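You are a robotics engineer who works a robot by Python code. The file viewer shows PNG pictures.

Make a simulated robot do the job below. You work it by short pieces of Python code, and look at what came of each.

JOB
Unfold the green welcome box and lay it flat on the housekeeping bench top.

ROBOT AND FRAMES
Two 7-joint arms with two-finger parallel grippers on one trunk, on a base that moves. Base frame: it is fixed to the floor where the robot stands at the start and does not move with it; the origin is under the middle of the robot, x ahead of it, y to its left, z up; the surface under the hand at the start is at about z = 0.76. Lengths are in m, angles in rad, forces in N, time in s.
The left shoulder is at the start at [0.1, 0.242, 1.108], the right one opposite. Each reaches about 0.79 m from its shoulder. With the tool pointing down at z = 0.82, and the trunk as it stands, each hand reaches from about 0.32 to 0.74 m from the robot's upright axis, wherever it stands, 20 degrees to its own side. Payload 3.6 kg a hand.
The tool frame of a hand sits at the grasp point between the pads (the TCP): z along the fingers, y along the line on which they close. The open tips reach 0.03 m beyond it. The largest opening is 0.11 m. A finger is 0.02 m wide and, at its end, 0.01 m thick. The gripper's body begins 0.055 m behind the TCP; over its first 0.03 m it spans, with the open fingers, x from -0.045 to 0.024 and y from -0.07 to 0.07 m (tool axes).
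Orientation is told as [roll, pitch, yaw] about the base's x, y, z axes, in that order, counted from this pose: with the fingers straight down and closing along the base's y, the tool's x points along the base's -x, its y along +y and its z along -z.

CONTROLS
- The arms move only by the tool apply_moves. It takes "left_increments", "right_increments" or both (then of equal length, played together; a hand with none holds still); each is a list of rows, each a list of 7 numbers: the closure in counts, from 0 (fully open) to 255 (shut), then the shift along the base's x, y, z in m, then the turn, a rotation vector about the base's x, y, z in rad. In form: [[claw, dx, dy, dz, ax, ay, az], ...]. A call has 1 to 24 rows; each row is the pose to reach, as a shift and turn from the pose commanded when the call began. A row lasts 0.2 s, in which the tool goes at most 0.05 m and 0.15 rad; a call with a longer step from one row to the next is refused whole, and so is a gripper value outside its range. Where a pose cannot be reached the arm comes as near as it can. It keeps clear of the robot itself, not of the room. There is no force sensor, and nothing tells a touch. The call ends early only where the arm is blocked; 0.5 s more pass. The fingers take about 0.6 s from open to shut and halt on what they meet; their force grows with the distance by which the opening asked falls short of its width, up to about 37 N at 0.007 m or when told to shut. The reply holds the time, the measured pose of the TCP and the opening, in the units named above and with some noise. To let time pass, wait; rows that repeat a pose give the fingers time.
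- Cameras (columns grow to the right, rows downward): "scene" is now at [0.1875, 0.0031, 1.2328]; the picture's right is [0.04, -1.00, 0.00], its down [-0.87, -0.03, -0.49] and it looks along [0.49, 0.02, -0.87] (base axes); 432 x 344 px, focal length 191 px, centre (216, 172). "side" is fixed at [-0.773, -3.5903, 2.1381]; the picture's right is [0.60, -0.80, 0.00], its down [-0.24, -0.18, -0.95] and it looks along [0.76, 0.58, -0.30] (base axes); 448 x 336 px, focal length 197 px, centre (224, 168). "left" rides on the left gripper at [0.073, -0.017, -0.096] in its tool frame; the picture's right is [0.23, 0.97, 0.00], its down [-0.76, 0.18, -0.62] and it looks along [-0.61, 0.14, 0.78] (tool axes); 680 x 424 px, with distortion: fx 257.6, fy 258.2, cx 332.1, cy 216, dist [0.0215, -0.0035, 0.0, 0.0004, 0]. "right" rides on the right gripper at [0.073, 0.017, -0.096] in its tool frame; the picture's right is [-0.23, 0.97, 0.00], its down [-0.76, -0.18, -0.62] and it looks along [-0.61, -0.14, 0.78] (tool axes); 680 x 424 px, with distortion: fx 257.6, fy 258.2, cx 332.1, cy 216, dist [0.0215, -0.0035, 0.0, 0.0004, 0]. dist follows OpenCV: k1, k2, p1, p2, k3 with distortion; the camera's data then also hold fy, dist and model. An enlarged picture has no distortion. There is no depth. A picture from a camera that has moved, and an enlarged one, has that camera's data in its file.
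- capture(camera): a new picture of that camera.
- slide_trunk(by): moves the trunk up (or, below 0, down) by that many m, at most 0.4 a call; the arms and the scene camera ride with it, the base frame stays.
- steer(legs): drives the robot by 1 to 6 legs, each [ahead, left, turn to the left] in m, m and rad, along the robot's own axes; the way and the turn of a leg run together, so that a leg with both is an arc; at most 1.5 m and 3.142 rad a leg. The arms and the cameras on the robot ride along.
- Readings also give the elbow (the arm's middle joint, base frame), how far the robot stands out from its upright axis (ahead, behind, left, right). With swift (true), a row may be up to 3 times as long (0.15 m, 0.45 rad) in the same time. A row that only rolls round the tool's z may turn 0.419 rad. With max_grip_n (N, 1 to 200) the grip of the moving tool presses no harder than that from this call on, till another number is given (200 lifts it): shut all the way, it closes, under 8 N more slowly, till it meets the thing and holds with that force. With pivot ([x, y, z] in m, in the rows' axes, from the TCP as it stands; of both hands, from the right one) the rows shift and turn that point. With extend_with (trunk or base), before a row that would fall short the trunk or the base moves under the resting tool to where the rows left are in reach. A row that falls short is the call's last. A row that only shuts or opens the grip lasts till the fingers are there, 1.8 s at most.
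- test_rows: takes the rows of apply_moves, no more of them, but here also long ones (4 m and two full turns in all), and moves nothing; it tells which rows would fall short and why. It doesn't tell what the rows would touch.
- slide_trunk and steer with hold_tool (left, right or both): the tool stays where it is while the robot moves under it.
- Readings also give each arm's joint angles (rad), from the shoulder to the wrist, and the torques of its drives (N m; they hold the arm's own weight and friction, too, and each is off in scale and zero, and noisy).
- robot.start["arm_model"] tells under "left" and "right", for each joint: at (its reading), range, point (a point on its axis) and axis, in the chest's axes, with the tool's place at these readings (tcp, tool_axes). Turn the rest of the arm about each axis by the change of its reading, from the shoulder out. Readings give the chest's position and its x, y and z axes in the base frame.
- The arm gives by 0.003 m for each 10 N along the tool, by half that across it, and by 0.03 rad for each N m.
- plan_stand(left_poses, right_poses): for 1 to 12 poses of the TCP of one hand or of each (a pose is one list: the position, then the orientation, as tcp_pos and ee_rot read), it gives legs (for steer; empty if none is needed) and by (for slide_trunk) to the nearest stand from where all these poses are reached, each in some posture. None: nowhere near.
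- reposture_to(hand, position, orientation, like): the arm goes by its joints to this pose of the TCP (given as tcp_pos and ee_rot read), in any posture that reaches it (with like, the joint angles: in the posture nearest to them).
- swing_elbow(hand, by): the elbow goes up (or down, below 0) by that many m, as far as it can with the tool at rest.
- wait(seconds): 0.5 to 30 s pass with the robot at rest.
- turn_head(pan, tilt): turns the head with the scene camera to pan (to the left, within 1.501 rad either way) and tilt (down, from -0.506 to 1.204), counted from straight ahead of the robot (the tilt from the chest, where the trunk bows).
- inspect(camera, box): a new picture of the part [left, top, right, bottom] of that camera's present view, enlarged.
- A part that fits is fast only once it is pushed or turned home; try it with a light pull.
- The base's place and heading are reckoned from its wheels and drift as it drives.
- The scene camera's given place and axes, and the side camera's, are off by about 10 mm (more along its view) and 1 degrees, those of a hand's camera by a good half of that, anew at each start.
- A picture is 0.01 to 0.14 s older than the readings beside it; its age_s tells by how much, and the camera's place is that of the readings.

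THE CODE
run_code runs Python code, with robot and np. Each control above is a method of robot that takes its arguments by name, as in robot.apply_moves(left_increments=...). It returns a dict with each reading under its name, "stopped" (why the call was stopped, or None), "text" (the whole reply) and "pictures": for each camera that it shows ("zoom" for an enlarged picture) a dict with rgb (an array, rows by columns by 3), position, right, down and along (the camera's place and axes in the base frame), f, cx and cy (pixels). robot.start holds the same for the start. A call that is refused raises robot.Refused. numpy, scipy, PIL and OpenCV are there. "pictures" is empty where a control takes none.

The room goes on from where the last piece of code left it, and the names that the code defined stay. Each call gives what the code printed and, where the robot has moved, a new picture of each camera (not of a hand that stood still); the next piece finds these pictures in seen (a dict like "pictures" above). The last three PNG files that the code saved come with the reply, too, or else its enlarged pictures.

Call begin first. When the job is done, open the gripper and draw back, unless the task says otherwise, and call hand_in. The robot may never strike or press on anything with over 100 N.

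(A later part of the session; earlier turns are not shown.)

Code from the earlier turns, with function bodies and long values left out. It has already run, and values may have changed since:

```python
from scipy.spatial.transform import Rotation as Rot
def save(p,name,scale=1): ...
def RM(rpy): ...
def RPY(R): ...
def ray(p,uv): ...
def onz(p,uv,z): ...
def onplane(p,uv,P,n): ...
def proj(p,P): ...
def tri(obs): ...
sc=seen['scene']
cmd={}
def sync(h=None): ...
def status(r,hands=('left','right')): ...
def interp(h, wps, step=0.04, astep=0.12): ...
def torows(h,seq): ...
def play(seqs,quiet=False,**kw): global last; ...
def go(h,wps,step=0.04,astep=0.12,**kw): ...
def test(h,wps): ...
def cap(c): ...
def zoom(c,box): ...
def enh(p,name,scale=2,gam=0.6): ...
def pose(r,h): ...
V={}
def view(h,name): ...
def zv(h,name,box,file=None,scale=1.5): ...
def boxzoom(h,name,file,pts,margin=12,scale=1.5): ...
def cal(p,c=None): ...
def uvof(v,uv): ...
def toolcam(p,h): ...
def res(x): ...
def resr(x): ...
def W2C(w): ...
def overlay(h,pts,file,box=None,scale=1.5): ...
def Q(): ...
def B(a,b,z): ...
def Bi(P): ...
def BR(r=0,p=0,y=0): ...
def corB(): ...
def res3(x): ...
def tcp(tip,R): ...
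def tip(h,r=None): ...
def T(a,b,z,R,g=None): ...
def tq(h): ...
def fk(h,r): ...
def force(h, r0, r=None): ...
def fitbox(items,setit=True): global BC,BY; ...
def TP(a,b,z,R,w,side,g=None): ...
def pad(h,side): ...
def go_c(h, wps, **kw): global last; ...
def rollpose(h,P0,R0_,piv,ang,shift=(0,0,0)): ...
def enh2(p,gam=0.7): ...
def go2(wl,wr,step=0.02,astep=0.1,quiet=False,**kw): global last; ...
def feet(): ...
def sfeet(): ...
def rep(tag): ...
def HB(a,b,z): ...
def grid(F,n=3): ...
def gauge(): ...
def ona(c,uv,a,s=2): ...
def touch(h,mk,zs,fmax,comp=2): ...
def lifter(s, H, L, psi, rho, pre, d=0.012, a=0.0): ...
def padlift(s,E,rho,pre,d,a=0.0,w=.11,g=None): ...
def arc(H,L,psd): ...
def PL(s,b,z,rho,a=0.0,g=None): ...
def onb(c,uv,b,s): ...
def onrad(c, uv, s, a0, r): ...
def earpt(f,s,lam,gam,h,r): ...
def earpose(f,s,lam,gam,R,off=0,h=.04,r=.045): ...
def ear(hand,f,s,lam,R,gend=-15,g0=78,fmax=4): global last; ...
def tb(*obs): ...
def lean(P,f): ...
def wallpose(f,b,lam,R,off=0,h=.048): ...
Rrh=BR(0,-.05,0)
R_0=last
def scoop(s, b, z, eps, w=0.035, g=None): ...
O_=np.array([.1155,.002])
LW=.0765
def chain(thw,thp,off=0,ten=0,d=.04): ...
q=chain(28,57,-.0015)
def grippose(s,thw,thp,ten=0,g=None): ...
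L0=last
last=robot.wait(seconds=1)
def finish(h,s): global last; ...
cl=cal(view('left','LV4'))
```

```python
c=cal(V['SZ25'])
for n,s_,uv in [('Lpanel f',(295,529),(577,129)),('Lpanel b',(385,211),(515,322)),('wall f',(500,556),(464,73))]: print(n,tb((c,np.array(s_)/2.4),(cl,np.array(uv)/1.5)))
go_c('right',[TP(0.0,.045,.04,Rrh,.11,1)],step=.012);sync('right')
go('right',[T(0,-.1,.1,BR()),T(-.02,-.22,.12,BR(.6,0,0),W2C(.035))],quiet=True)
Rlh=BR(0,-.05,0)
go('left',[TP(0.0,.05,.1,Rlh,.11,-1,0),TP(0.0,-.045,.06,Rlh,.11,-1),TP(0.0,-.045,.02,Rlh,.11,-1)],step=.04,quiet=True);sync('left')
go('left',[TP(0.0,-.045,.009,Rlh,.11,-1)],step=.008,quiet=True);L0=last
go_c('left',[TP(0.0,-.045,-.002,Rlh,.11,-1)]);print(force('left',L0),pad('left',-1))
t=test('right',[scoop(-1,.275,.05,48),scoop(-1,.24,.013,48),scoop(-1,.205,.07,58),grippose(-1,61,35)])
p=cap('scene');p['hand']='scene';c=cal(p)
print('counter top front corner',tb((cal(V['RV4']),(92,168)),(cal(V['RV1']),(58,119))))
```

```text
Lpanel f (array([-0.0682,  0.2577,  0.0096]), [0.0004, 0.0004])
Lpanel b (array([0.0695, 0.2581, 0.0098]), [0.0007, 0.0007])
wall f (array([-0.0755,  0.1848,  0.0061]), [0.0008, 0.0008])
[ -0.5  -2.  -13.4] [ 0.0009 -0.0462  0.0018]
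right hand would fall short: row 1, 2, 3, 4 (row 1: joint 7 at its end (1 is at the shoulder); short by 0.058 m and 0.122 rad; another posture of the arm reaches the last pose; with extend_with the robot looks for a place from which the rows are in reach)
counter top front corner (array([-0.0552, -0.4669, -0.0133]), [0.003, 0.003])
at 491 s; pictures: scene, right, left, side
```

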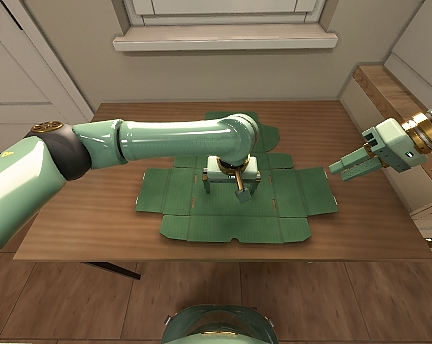

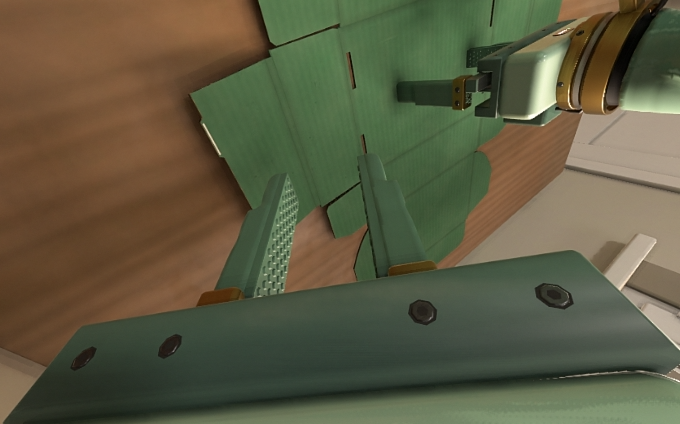

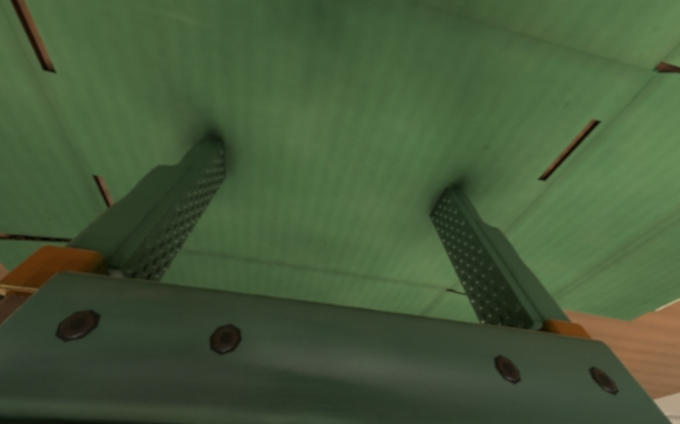

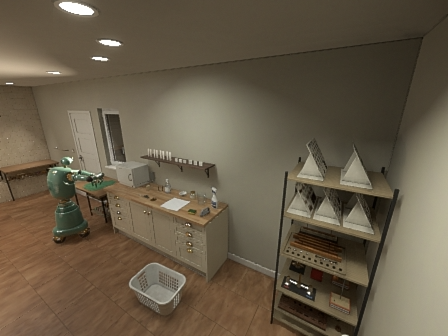

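```python
print(last['right_joint angles'],Bi(last['right_elbow']))
DEL=0
def scoopR(eps,dl): return BR(np.radians(90-eps),0,0)@Rot.from_rotvec([0,dl,0]).as_matrix()
for dl in (-.5,-.3,.3,.5):
    print(dl)
    w=[TP(0,-.275,.05,scoopR(48,dl),.035,-1),TP(0,-.24,.013,scoopR(48,dl),.035,-1),TP(0,-.205,.07,scoopR(58,dl),.035,-1),T(0,-.185,.092,scoopR(35,dl))]
    t=robot.test_rows(right_increments=torows('right',[(a,b,0) for a,b,_ in w]));print(t['text'], Q().T@scoopR(48,dl)[:,2])
for uv in [(358,62),(432,132)]:
    print([Bi(onz(c,uv,z)) for z in (.88,.92)])
print(Bi(onz(c,(338,99),.76)),Bi(onz(c,(415,235),.76)))
print(tb((c,(358,62)),(cal(sc),(289,32))))
```

```text
[1.669, 1.353, -1.576, 2.023, -1.515, 1.311, -2.967] [-0.2554 -0.5063  0.3341]
-0.5
every row is in reach [ 0.4794  0.5872 -0.6522]
-0.3
right hand would fall short: row 1 (row 1: joint 7 at its end (1 is at the shoulder); short by 0.01 m and 0.035 rad; another posture of the arm reaches the last pose; with extend_with the robot looks for a place from which the rows are in reach) [ 0.2955  0.6392 -0.71  ]
0.3
right hand would fall short: row 1, 2, 3, 4 (row 1: joint 7 at its end (1 is at the shoulder); short by 0.073 m and 0.297 rad; another posture of the arm reaches the last pose; with extend_with the robot looks for a place from which the rows are in reach) [-0.2955  0.6392 -0.71  ]
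0.5
right hand would fall short: row 1, 2, 3, 4 (row 1: joint 7 at its end (1 is at the shoulder); short by 0.074 m and 0.471 rad; another posture of the arm reaches the last pose; with extend_with the robot looks for a place from which the rows are in reach) [-0.4794  0.5872 -0.6522]
[array([ 0.4972, -0.4744,  0.12  ]), array([ 0.4111, -0.4172,  0.16  ])]
[array([ 0.1209, -0.5169,  0.12  ]), array([ 0.0772, -0.4549,  0.16  ])]
[ 0.4426 -0.4426  0.    ] [-0.1122 -0.4421  0.    ]
(array([ 0.4579, -0.4496,  0.1333]), [0.0045, 0.0045])
at 491 s; pictures: scene, side
```

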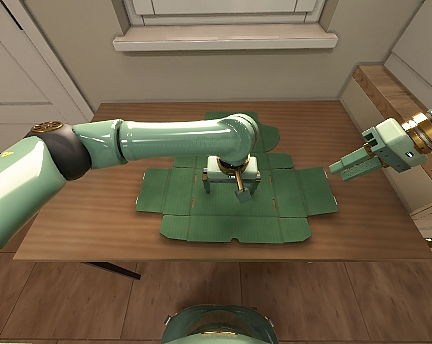

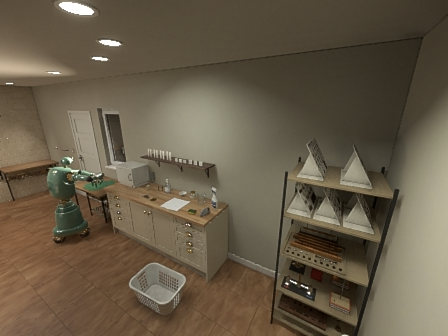

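```python
def HR(s,eps):
    R=BR(-s*np.radians(90-eps),0,0)
    return R if s>0 else R@Rot.from_rotvec([0,-.5,0]).as_matrix()
def scoop(s,b,z,eps,w=.035,g=None): return TP(0 if s>0 else .006,s*b,z,HR(s,eps),w,s,g)
def grippose(s,thw,thp,ten=0,g=None):
    q=chain(thw,thp,0,ten);return T(0 if s>0 else .006,s*q[0],q[1],HR(s,thp),g)
ok=go('right',[scoop(-1,.245,.10,52),scoop(-1,.272,.06,48),scoop(-1,.268,.028,48)],step=.02);sync('right')
if ok:
    go('right',[scoop(-1,.257,.0165,48),scoop(-1,.240,.016,48)],step=.006);print(pad('right',-1));R_0=last
enh(zoom('scene',[270,130,410,240]),'b.png',2.2,0.8)
```

```text
t=493.6 stopped=None
 right pos [ 0.4489 -0.067   0.8198] rpy [ 0.79  -0.37  -0.265] w 0.0353 err [-0.0005 -0.001  -0.0001]
t=495.1 stopped=None
 right pos [ 0.4475 -0.0378  0.8077] rpy [ 0.801 -0.364 -0.27 ] w 0.0353 err [ 0.0004  0.0003 -0.0002]
[ 0.0064 -0.2398  0.0157]
at 495 s; pictures: scene, right, side, b.png
```

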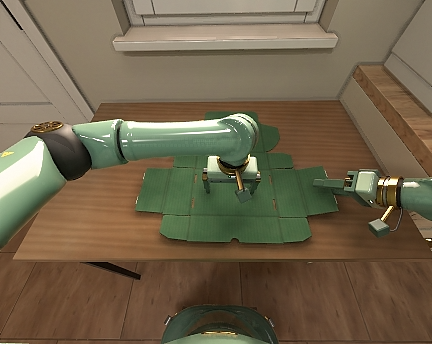

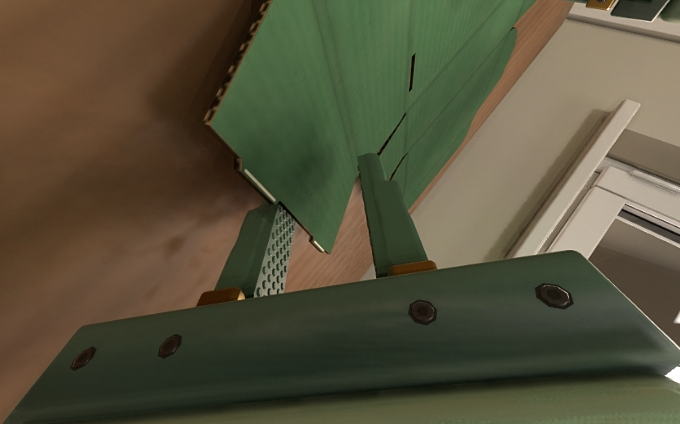

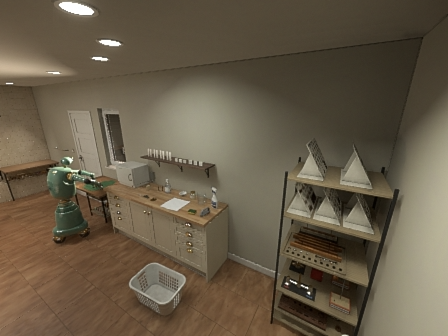

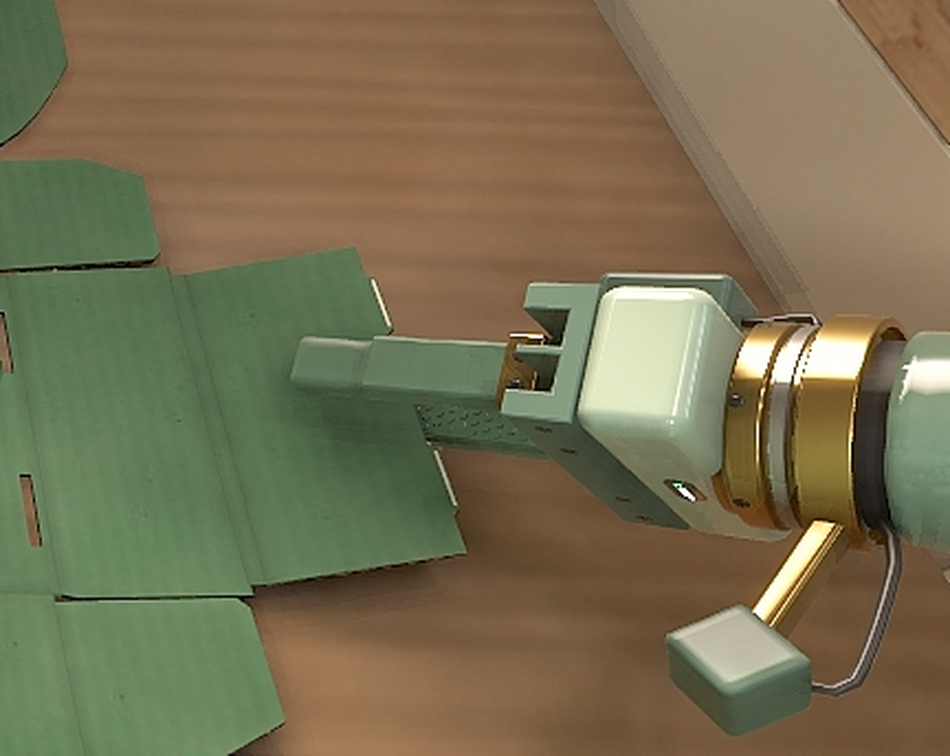

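```python
q=chain(28,58,-.0015)
go_c('right',[scoop(-1,.236,.026,48),scoop(-1,.230,.038,49),scoop(-1,.221,.052,51),scoop(-1,.211,.064,54),scoop(-1,*q,58)],step=.008)
for w in (.026,.018,.011): go_c('right',[scoop(-1,*q,58,w,W2C(w))],step=.01)
go_c('right',[grippose(-1,28,58)]);go_c('right',[(None,None,255)],max_grip_n=12);last=robot.wait(seconds=.5)
print(last['right_grip_width'],force('right',R_0),force('left',L0))
enh(zoom('scene',[250,120,390,240]),'a.png',2.0,0.8)
if .0012<last['right_grip_width']<.004:
    R_0=last
    for thw,thp in [(36,54),(44,49),(50,45),(56,41),(62,36.5)]:
        ok=go_c('right',[grippose(-1,thw,thp,.001)],step=.005,astep=.04);f=force('right',R_0);print(thw,thp,f,force('left',L0))
        if not ok or np.linalg.norm(f)>10: break
    last=robot.wait(seconds=1)
    enh(zoom('scene',[250,120,390,240]),'b.png',2.0,0.8)
```

```text
0.0028 [ 2.1  4.6 -2.5] [ -1.1  -1.5 -11.1]
36 54 [ 1.6  0.3 -1.6] [ -1.4  -1.  -10.6]
44 49 [ 0.6 -0.5 -1. ] [ -0.5  -1.4 -11.9]
50 45 [-1.4  0.4 -2.6] [ -0.8  -1.9 -11.7]
56 41 [-1.4 -0.2 -2.3] [ -0.2  -2.1 -12.1]
62 36.5 [-4.9 -3.2  1.6] [ -1.1  -1.1 -11.4]
at 507 s; pictures: scene, right, side, a.png, b.png
```

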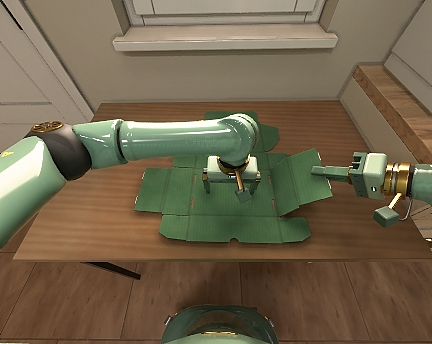

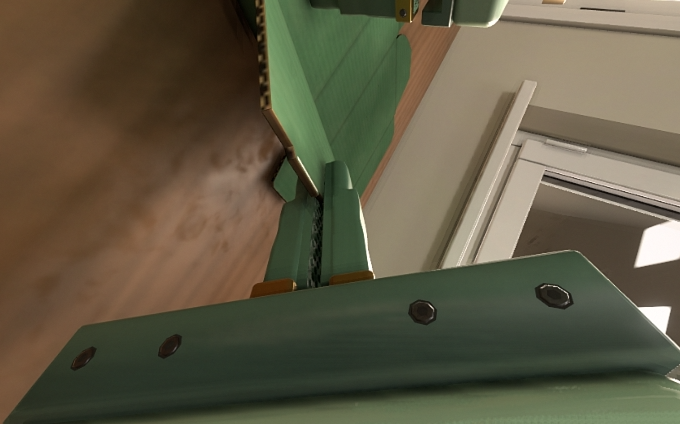

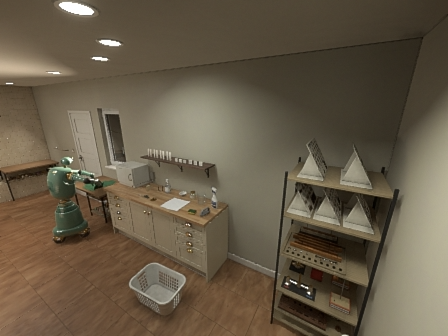

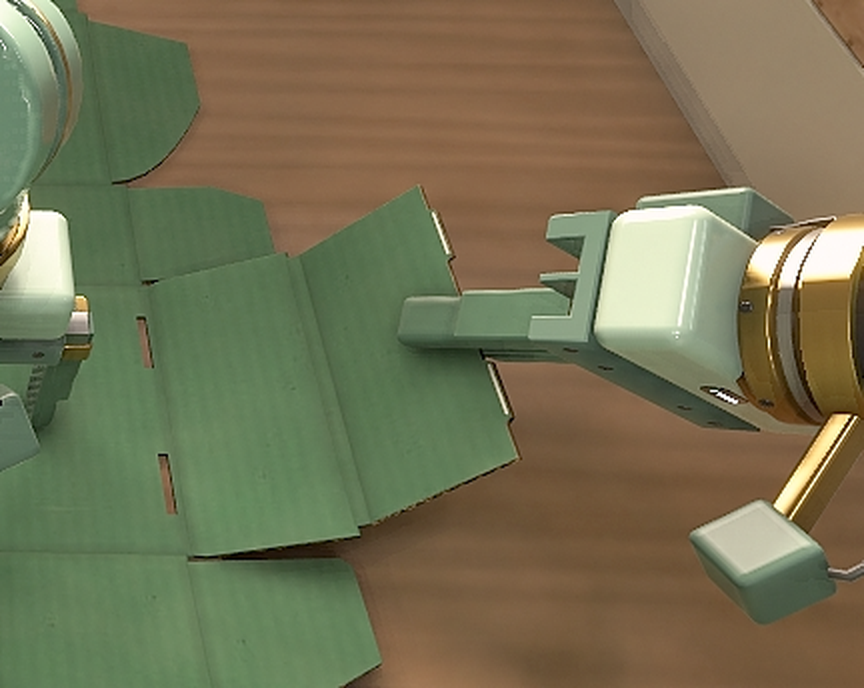

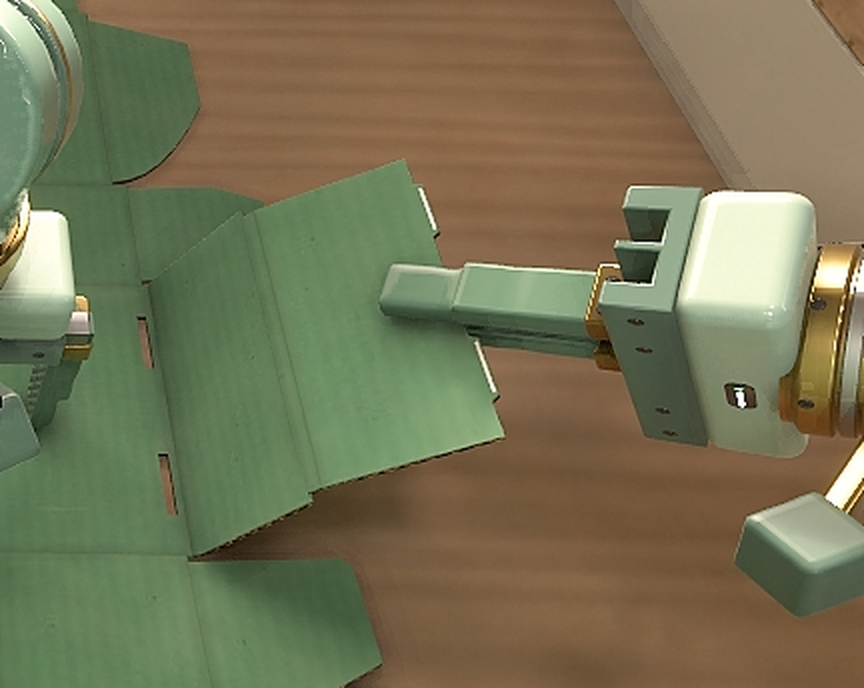

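```python
h='right';s=-1
for thw,thp in [(52,39),(42,40)]: go_c(h,[grippose(s,thw,thp,.0005)],step=.006,astep=.04)
go_c(h,[(None,None,W2C(.03))],max_grip_n=200)
P,R=cmd[h];go_c(h,[(P-.048*R[:,2],R)],step=.015);sync(h)
Rp=BR(.25,-.2,0)
ok=go(h,[T(-.01,s*.215,.145,Rp,255),T(0,s*.165,.09,Rp)],step=.03,quiet=True);sync(h)
if ok:
    go_c(h,[T(0,s*.174,.06,Rp),T(0,s*.186,.04,Rp),T(0,s*.197,.025,Rp),T(0,s*.203,.012,Rp)],step=.007);r0=last
    go_c(h,[T(0,s*.204,.001,Rp)],step=.004);print(force(h,r0),Bi(tip(h)))
    last=robot.wait(seconds=25)
    go_c(h,[T(0,s*.204,.04,Rp)],step=.012);sync(h)
    go(h,[T(-.04,s*.22,.14,BR(.3,-.1,0),0)],quiet=True)
cr=cal(view('right','RV5'));save(V['RV5'],'a.png',1.5)
enh(zv('scene','SZ26',[250,140,360,250]),'b.png',2.4,0.8)
```

```text
!! time: 512.8
left_tcp_pos: [0.4352, 0.2146, 0.7933]
left_ee_rot: [0.001, -0.049, 0.082]
left_grip_width: 0.1094
left_joint angles: [1.461, 0.133, -1.581, 1.593, 1.772, -1.838, 2.035]
left_joint torques: [11.12, -1.1, 7.52, 1.42, -0.42, -0.13, 0.13]
left_elbow: [0.3455, 0.488, 1.006]
right_tcp_pos: [0.4381, -0.011, 0.9258]
right_ee_rot: [0.248, -0.203, 0.078]
right_grip_width: 0.0
right_joint angles: [1.703, 1.243, -1.473, 2.258, -2.077, 1.525, -2.573]
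right_joint torques: [13.5, -0.24, 7.33, -0.75, 0.0, -0.16, 0.21]
right_elbow: [0.2498, -0.3051, 1.1003]
right joints allow a turn about the tool's z of: [6.109, -0.349]
trunk travel left (down, up): [-0.226, 0.537]
robot x, y, heading: [-0.026, 0.1991, 0.103]
stands out: [0.508, 0.29, 0.311, 0.594]
chest position: [0.053, 0.2061, 1.1138]
chest axes: [[0.9703, 0.0974, -0.2213], [-0.0997, 0.995, 0.0008], [0.2203, 0.0213, 0.9752]]
head pan, tilt: [-0.002, 0.951]
stopped in row 8 (left hand): the arm was blocked; the commanded pose is now the measured one
t=512.8 stopped=stopped in row 8 (left hand): the arm was blocked; the commanded pose is now the measured one
 right pos [ 0.4381 -0.011   0.9258] rpy [ 0.248 -0.203  0.078] w 0.0000 err [-0.006  -0.0454  0.0464]
at 513 s; pictures: scene, right, side, a.png, b.png
```

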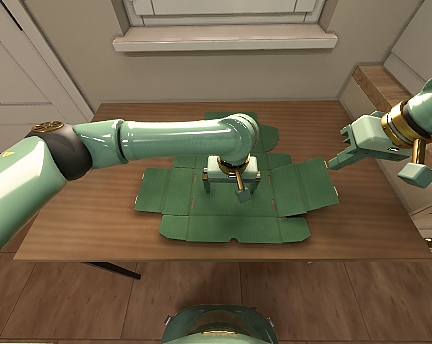

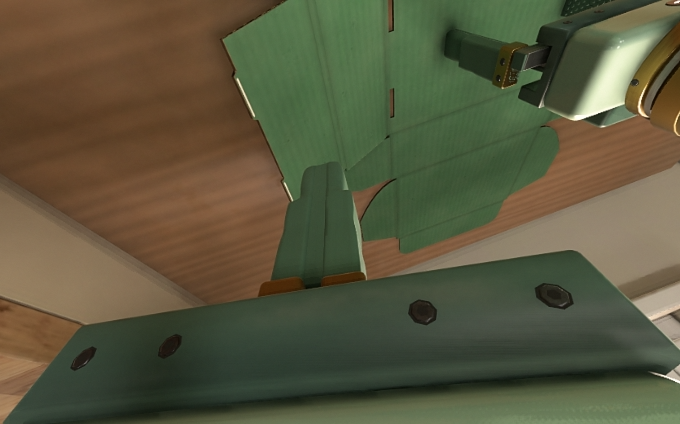

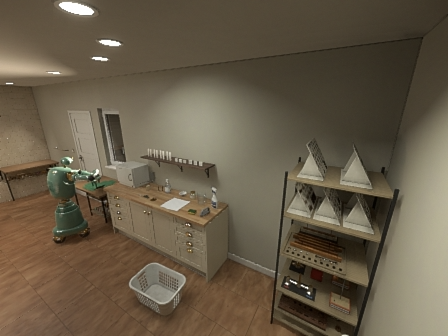

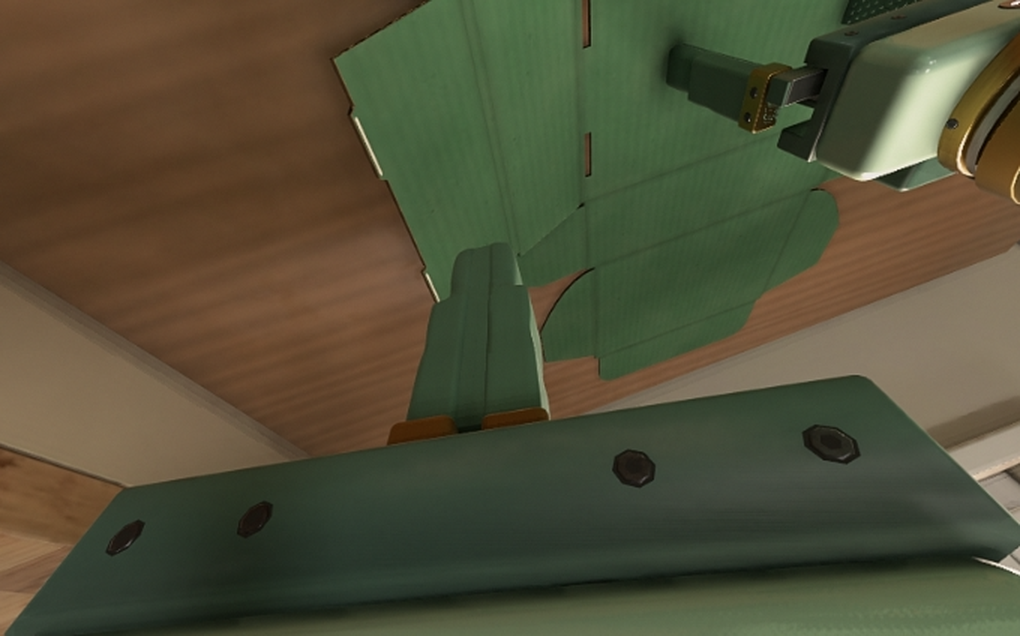

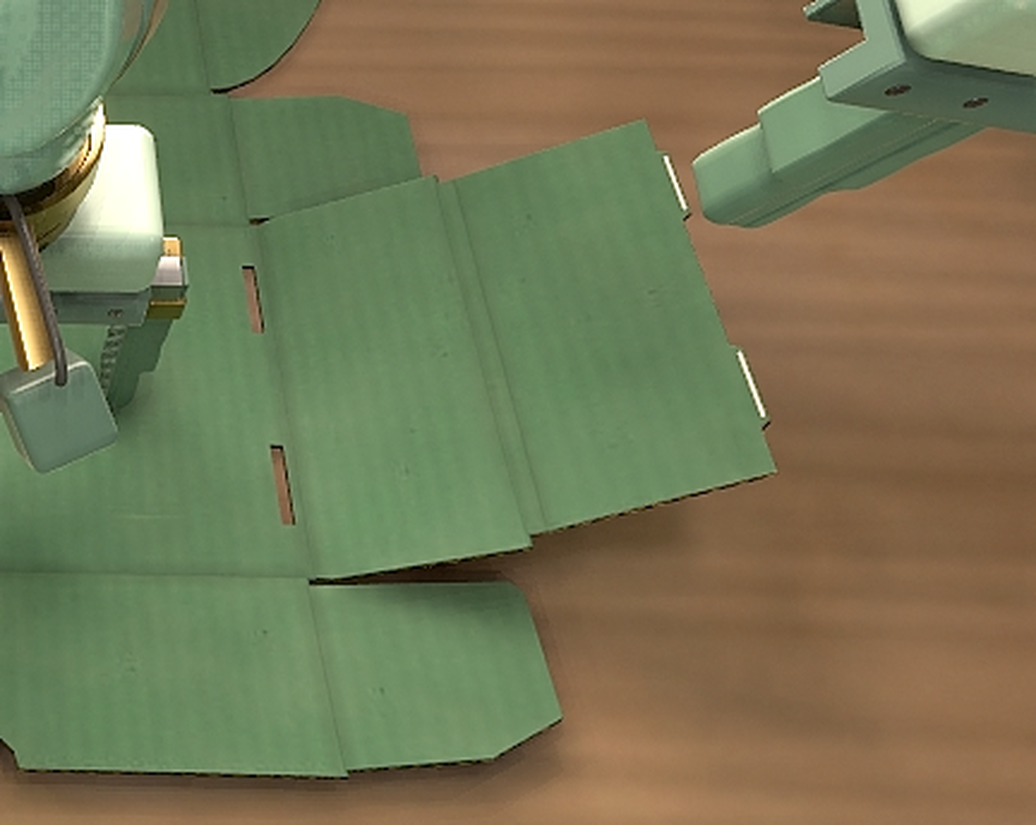

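```python
sync();L0=last
go_c('left',[TP(0.0,-.045,-.0005,Rlh,.11,-1)]);print(force('left',L0))
ok=go(h,[T(0,s*.165,.09,Rp)],step=.02,quiet=True);sync(h)
if ok: ok=go_c(h,[T(0,s*.174,.06,Rp),T(0,s*.186,.04,Rp),T(0,s*.197,.025,Rp),T(0,s*.203,.012,Rp)],step=.007);r0=last
if ok:
    go_c(h,[T(0,s*.204,.001,Rp)],step=.004);print(force(h,r0),Bi(tip(h)))
    last=robot.wait(seconds=25)
    go_c(h,[T(0,s*.204,.04,Rp)],step=.012);sync(h)
    go_c('left',[TP(0.0,-.045,.03,Rlh,.11,-1)],step=.01);sync('left')
    go(h,[T(-.04,s*.22,.14,BR(.3,-.1,0),0)],quiet=True)
    go('left',[T(-.04,.22,.14,BR(-.3,-.1,0),0)],quiet=True)
cr=cal(view('right','RV5'));save(V['RV5'],'a.png',1.5)
cl=cal(view('left','LV5'));save(V['LV5'],'b.png',1.5)
enh(zv('scene','SZ27',[120,85,350,250]),'c.png',2.8,0.8)
```

```text
[-2.2  1.3 -7.1]
[-0.9  0.8 -9. ] [ 0.0008 -0.2053  0.0051]
at 549 s; pictures: scene, right, left, side, a.png, b.png, c.png
```

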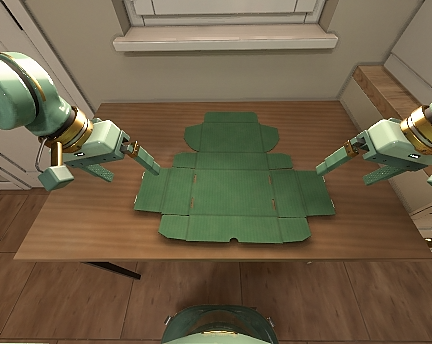

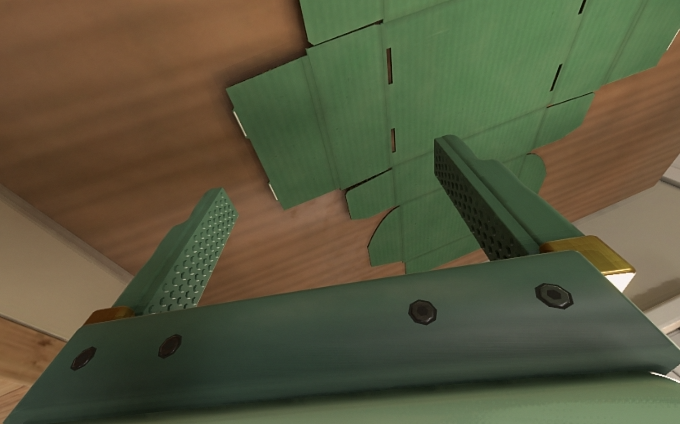

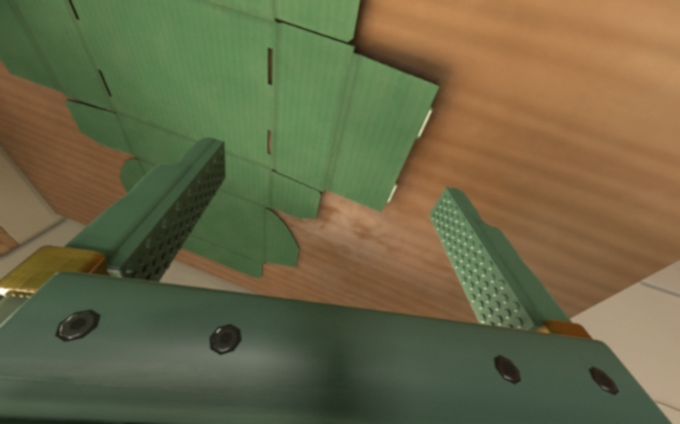

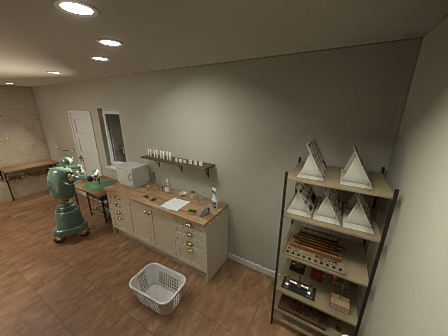

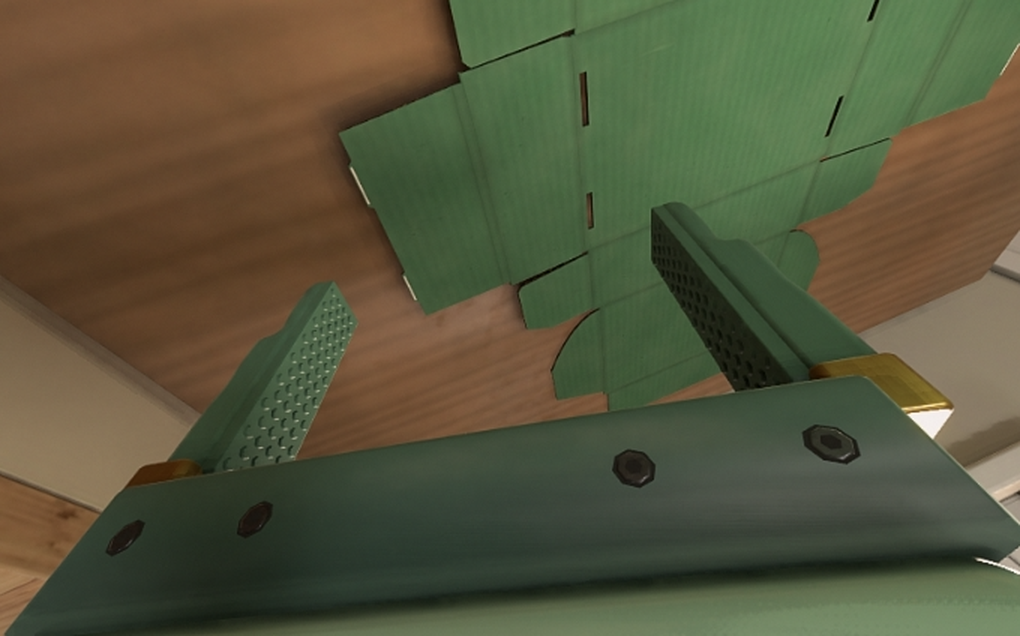

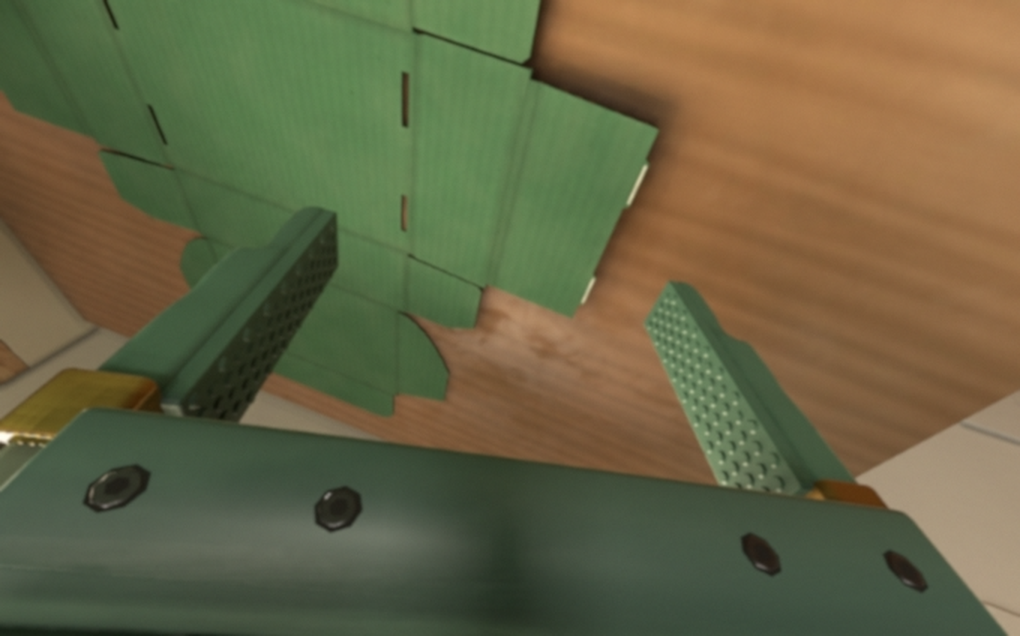

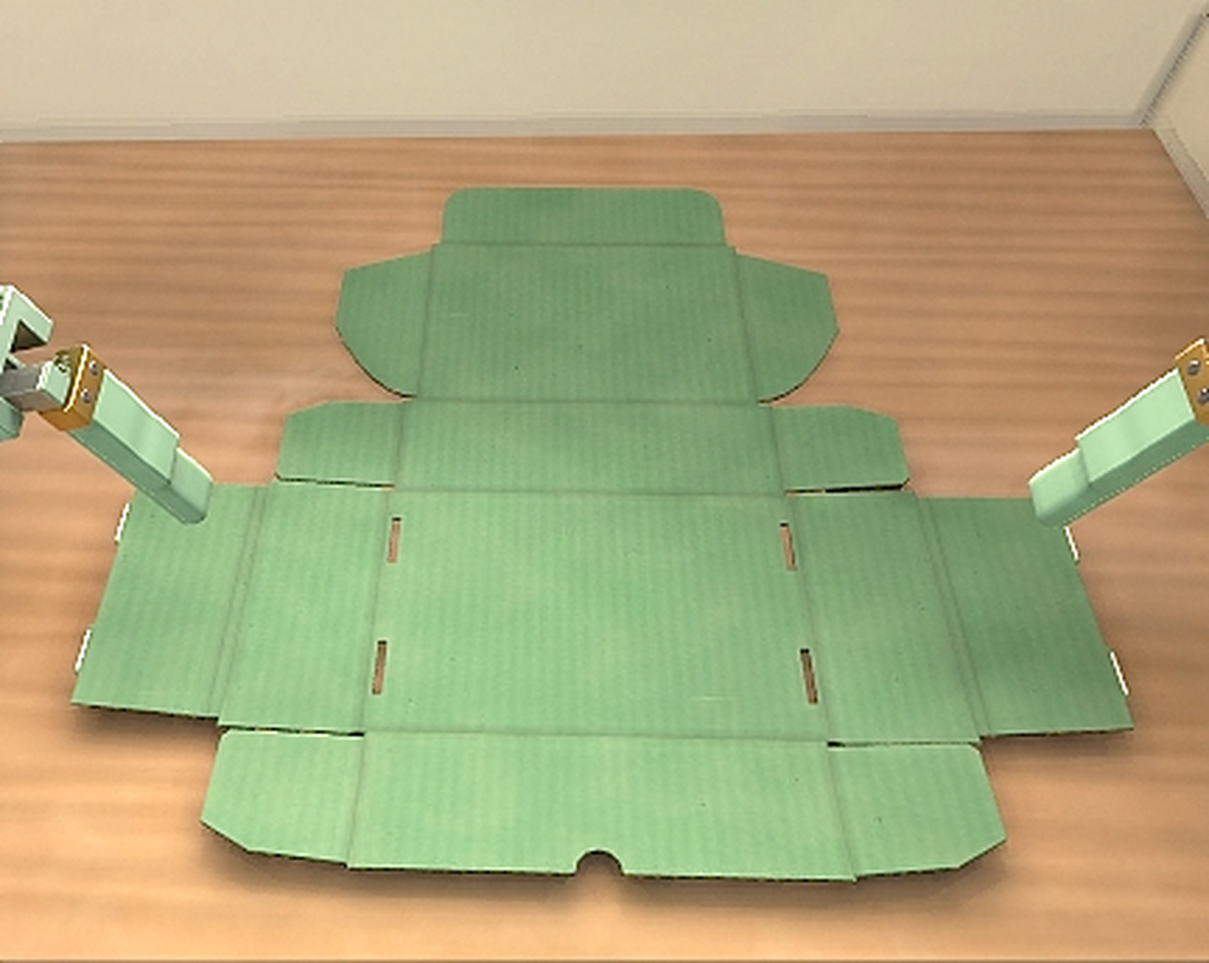

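```python
c=cal(V['SZ27'])
for n,s_,cc,uv in [('Lpanel f',(72,703),cl,(659,129)),('Lwall f',(218,726),cl,(533,70)),('Rpanel f',(1134,729),cr,(339,133)),('Rwall f',(979,743),cr,(458,74)),('earBR',(897,418),cr,(527,328)),('earBL',(285,415),cl,(475,327))]:
    print(n,tb((c,np.array(s_)/2.8),(cc,np.array(uv)/1.5)))
go2([T(-.08,.25,.16,BR(-.3,-.1,0))],[T(-.08,-.22,.16,BR(.3,-.1,0))])
def strip():
    a=enh2(zoom('scene',[128,195,200,250]));b=enh2(zoom('scene',[270,195,342,250]));return np.hstack([a,b])
F=[strip()]
for i in range(2):
    last=robot.wait(seconds=30);F.append(strip())
save(np.vstack(F),'a.png',1.3)
```

```text
Lpanel f (array([-0.0671,  0.2598,  0.0139]), [0.0003, 0.0003])
Lwall f (array([-0.0749,  0.1869,  0.0073]), [0.0003, 0.0003])
Rpanel f (array([-0.0684, -0.2575,  0.0159]), [0.0014, 0.0014])
Rwall f (array([-0.0747, -0.1856,  0.0082]), [0.0007, 0.0007])
earBR (array([ 0.1214, -0.1819,  0.0167]), [0.0009, 0.0009])
earBL (array([0.1264, 0.1842, 0.0058]), [0.0011, 0.0011])
at 610 s; pictures: scene, right, left, side, a.png
```

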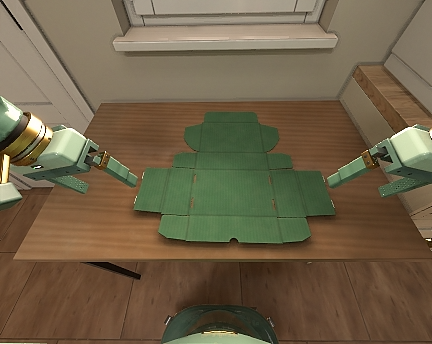

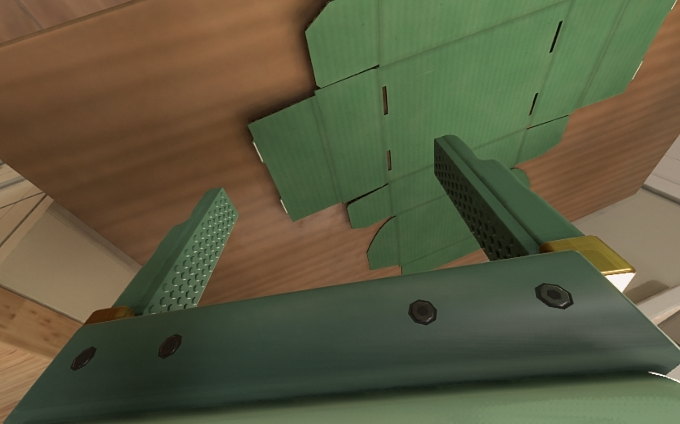

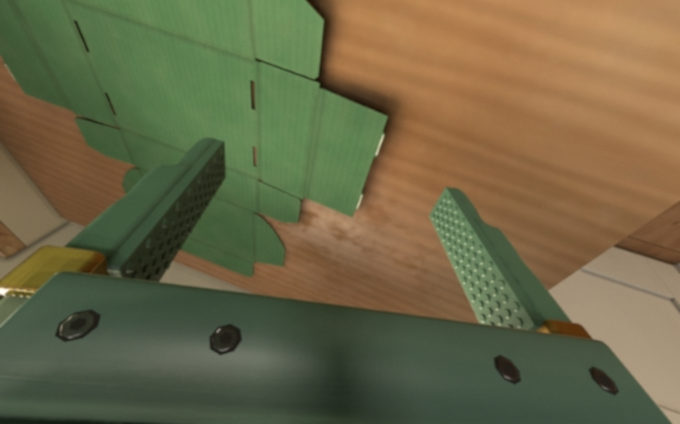

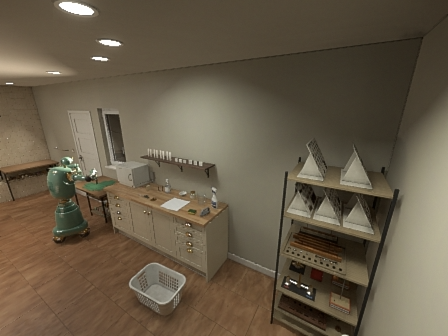

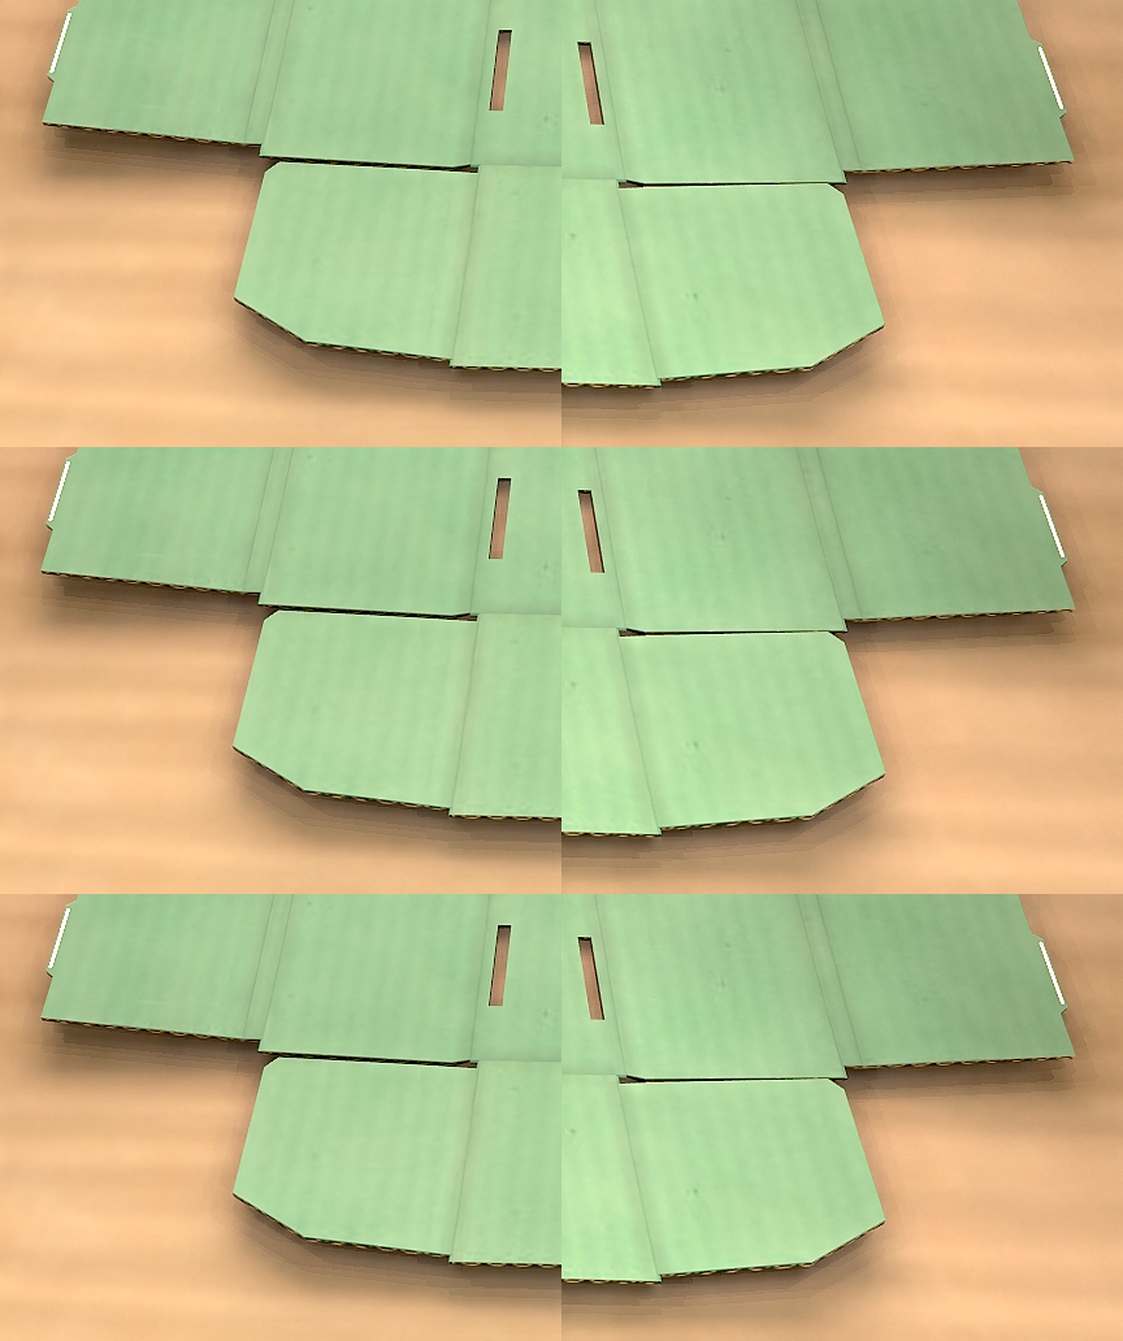

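```python
Rv=BR(-1.25,-0.0,0)@Rot.from_rotvec([0,.25,0]).as_matrix()
t=test('left',[T(.03,.33,.10,Rv)])
go('left',[T(.03,.33,.10,Rv)],step=.03)
p=view('left','LV6');cl=cal(p)
print(Bi(cl['position']))
for P in [B(-.142,.113,0),B(.354,.1,0),B(-.142,-.113,0),B(.354,-.1,0)]: print(proj(cl,P))
enh(zv('scene','SZ28',[120,85,350,250]),'c.png',2.8,0.8)
```

```text
left hand would fall short: row 1 (row 1: joint 5 at its end (1 is at the shoulder); short by 0.022 m and 0.14 rad; another posture of the arm reaches the last pose; with extend_with the robot looks for a place from which the rows are in reach)
!! time: 612.5
left_tcp_pos: [0.4304, 0.5537, 0.8775]
left_ee_rot: [-1.129, 0.067, -0.112]
left_grip_width: 0.1093
left_joint angles: [0.789, 0.805, -0.323, 1.309, 2.861, -2.314, 0.972]
left_joint torques: [10.11, 5.27, 5.67, 3.93, 0.73, 0.41, 0.12]
left_elbow: [0.1681, 0.6812, 0.9344]
left hand out of reach, approached as far as the arm can: row 9 (row 9: joint 5 at its end (1 is at the shoulder); short by 0.023 m and 0.14 rad)
right_tcp_pos: [0.3753, -0.0271, 0.9509]
right_ee_rot: [0.302, -0.098, 0.076]
right_grip_width: 0.1092
right_joint angles: [1.693, 1.417, -1.365, 2.412, -1.902, 1.607, -2.62]
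right_joint torques: [10.04, -0.25, 6.12, -1.35, 0.1, 0.02, 0.18]
right_elbow: [0.2054, -0.3249, 1.1072]
left joints allow a turn about the tool's z of: [4.014, -2.094]
trunk travel left (down, up): [-0.226, 0.537]
robot x, y, heading: [-0.026, 0.1993, 0.103]
stands out: [0.592, 0.29, 0.541, 0.612]
chest position: [0.0538, 0.2057, 1.1124]
chest axes: [[0.9701, 0.0976, -0.2224], [-0.1001, 0.995, 0.0], [0.2213, 0.0223, 0.975]]
head pan, tilt: [-0.002, 0.951]
t=612.5 stopped=None
 left pos [0.4304 0.5537 0.8775] rpy [-1.129  0.067 -0.112] w 0.1093 err [-0.0139 -0.0137  0.008 ]
[-0.0277  0.4253  0.1758]
[362.2159 -37.7212]
[295.9546 302.8551]
[288.7537  -4.0673]
[267.8021 244.5582]
at 612 s; pictures: scene, left, side, c.png
```

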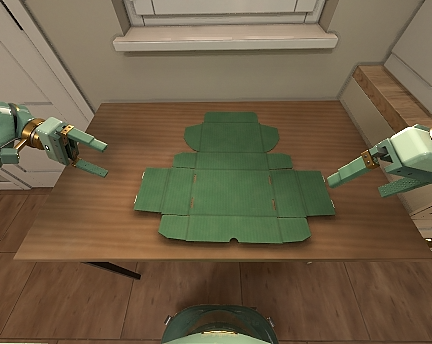

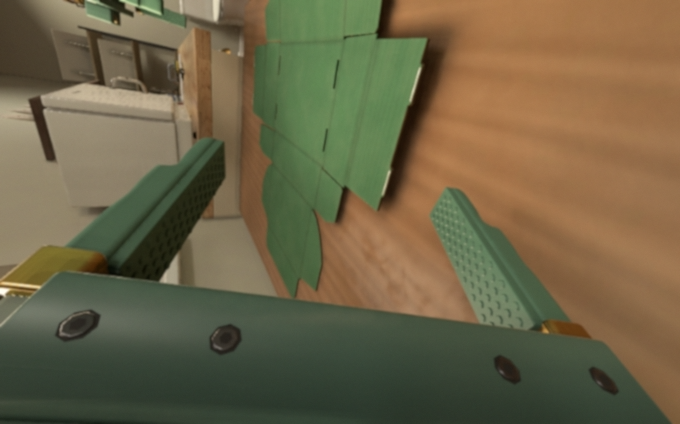

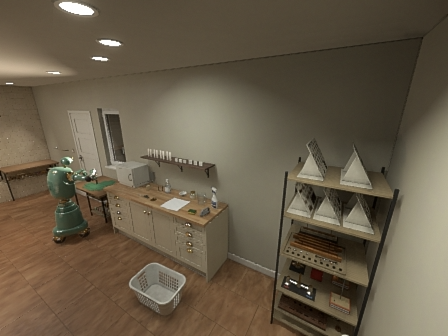

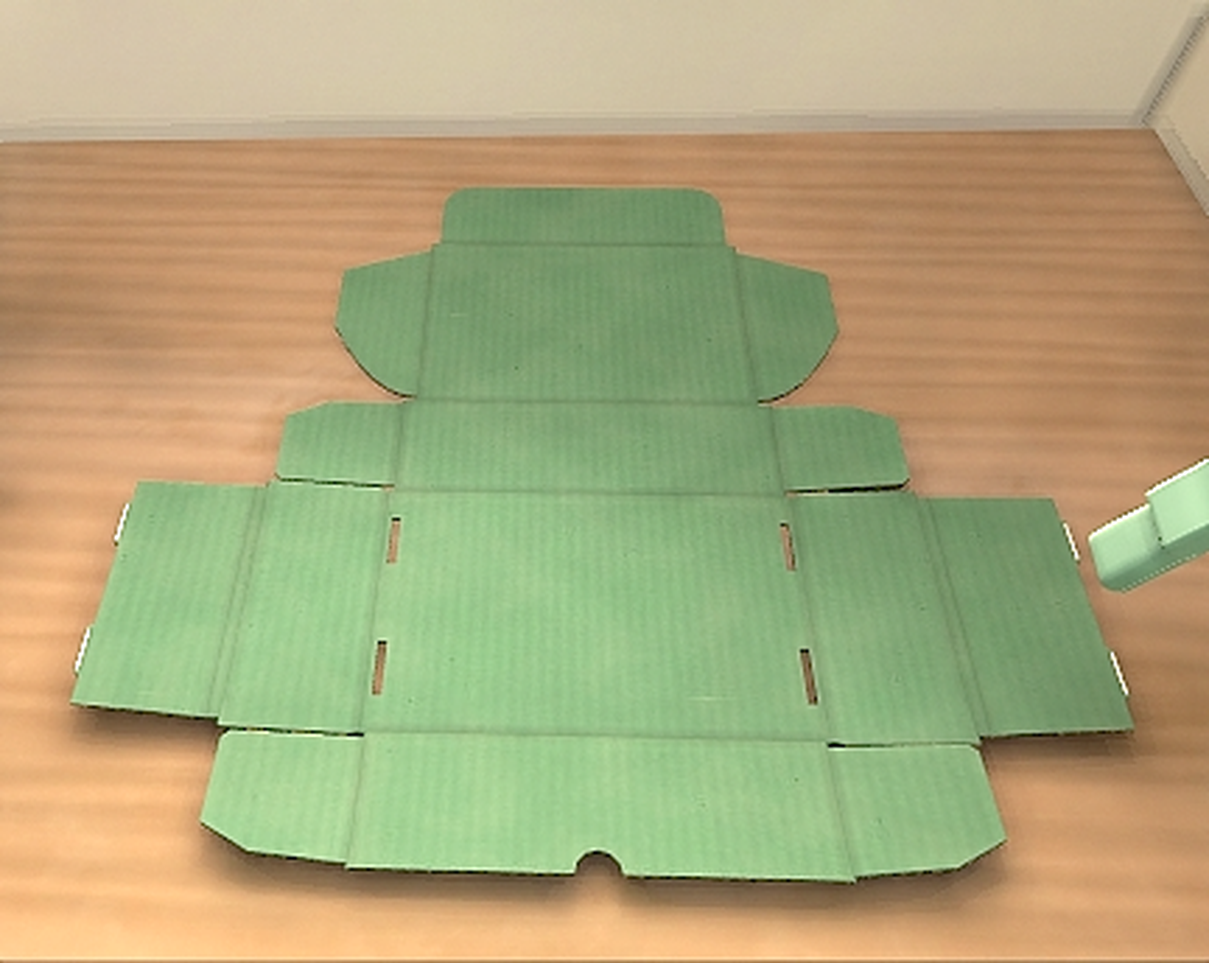

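```python
enh(zv('left','LV7',[230,130,400,305]),'a.png',1.6,.8)
c=cal(V['SZ28'])
for n,s_,uv in [('dustL',(344,269),(317,290)),('Lpanel b',(137,481),(377,210)),('earBL',(285,415),(334,223))]: print(n,tb((c,np.array(s_)/2.8),(cl,uv)))
Rv=BR(-.9,-.0,0)
go('left',[T(0,.30,.11,Rv),T(-.10,.28,.10,Rv)],step=.03)
p=view('left','LV8');cl=cal(p)
x,y=proj(cl,B(-.12,.13,0));print(x,y)
enh(zv('left','LV9',[x-110,max(0,y-70),x+90,max(0,y-70)+140]),'b.png',1.6,.8)
```

```text
dustL (array([0.2609, 0.1651, 0.0027]), [0.0009, 0.0009])
Lpanel b (array([0.0678, 0.2588, 0.0172]), [0.0002, 0.0002])
earBL (array([0.1251, 0.1839, 0.0106]), [0.0012, 0.0012])
t=614.4 stopped=None
 left pos [0.3108 0.5038 0.8815] rpy [-0.899  0.     0.086] w 0.1093 err [-0.0007  0.0017  0.0022]
326.61712318439083 68.06108374429527
at 614 s; pictures: scene, left, side, a.png, b.png
```

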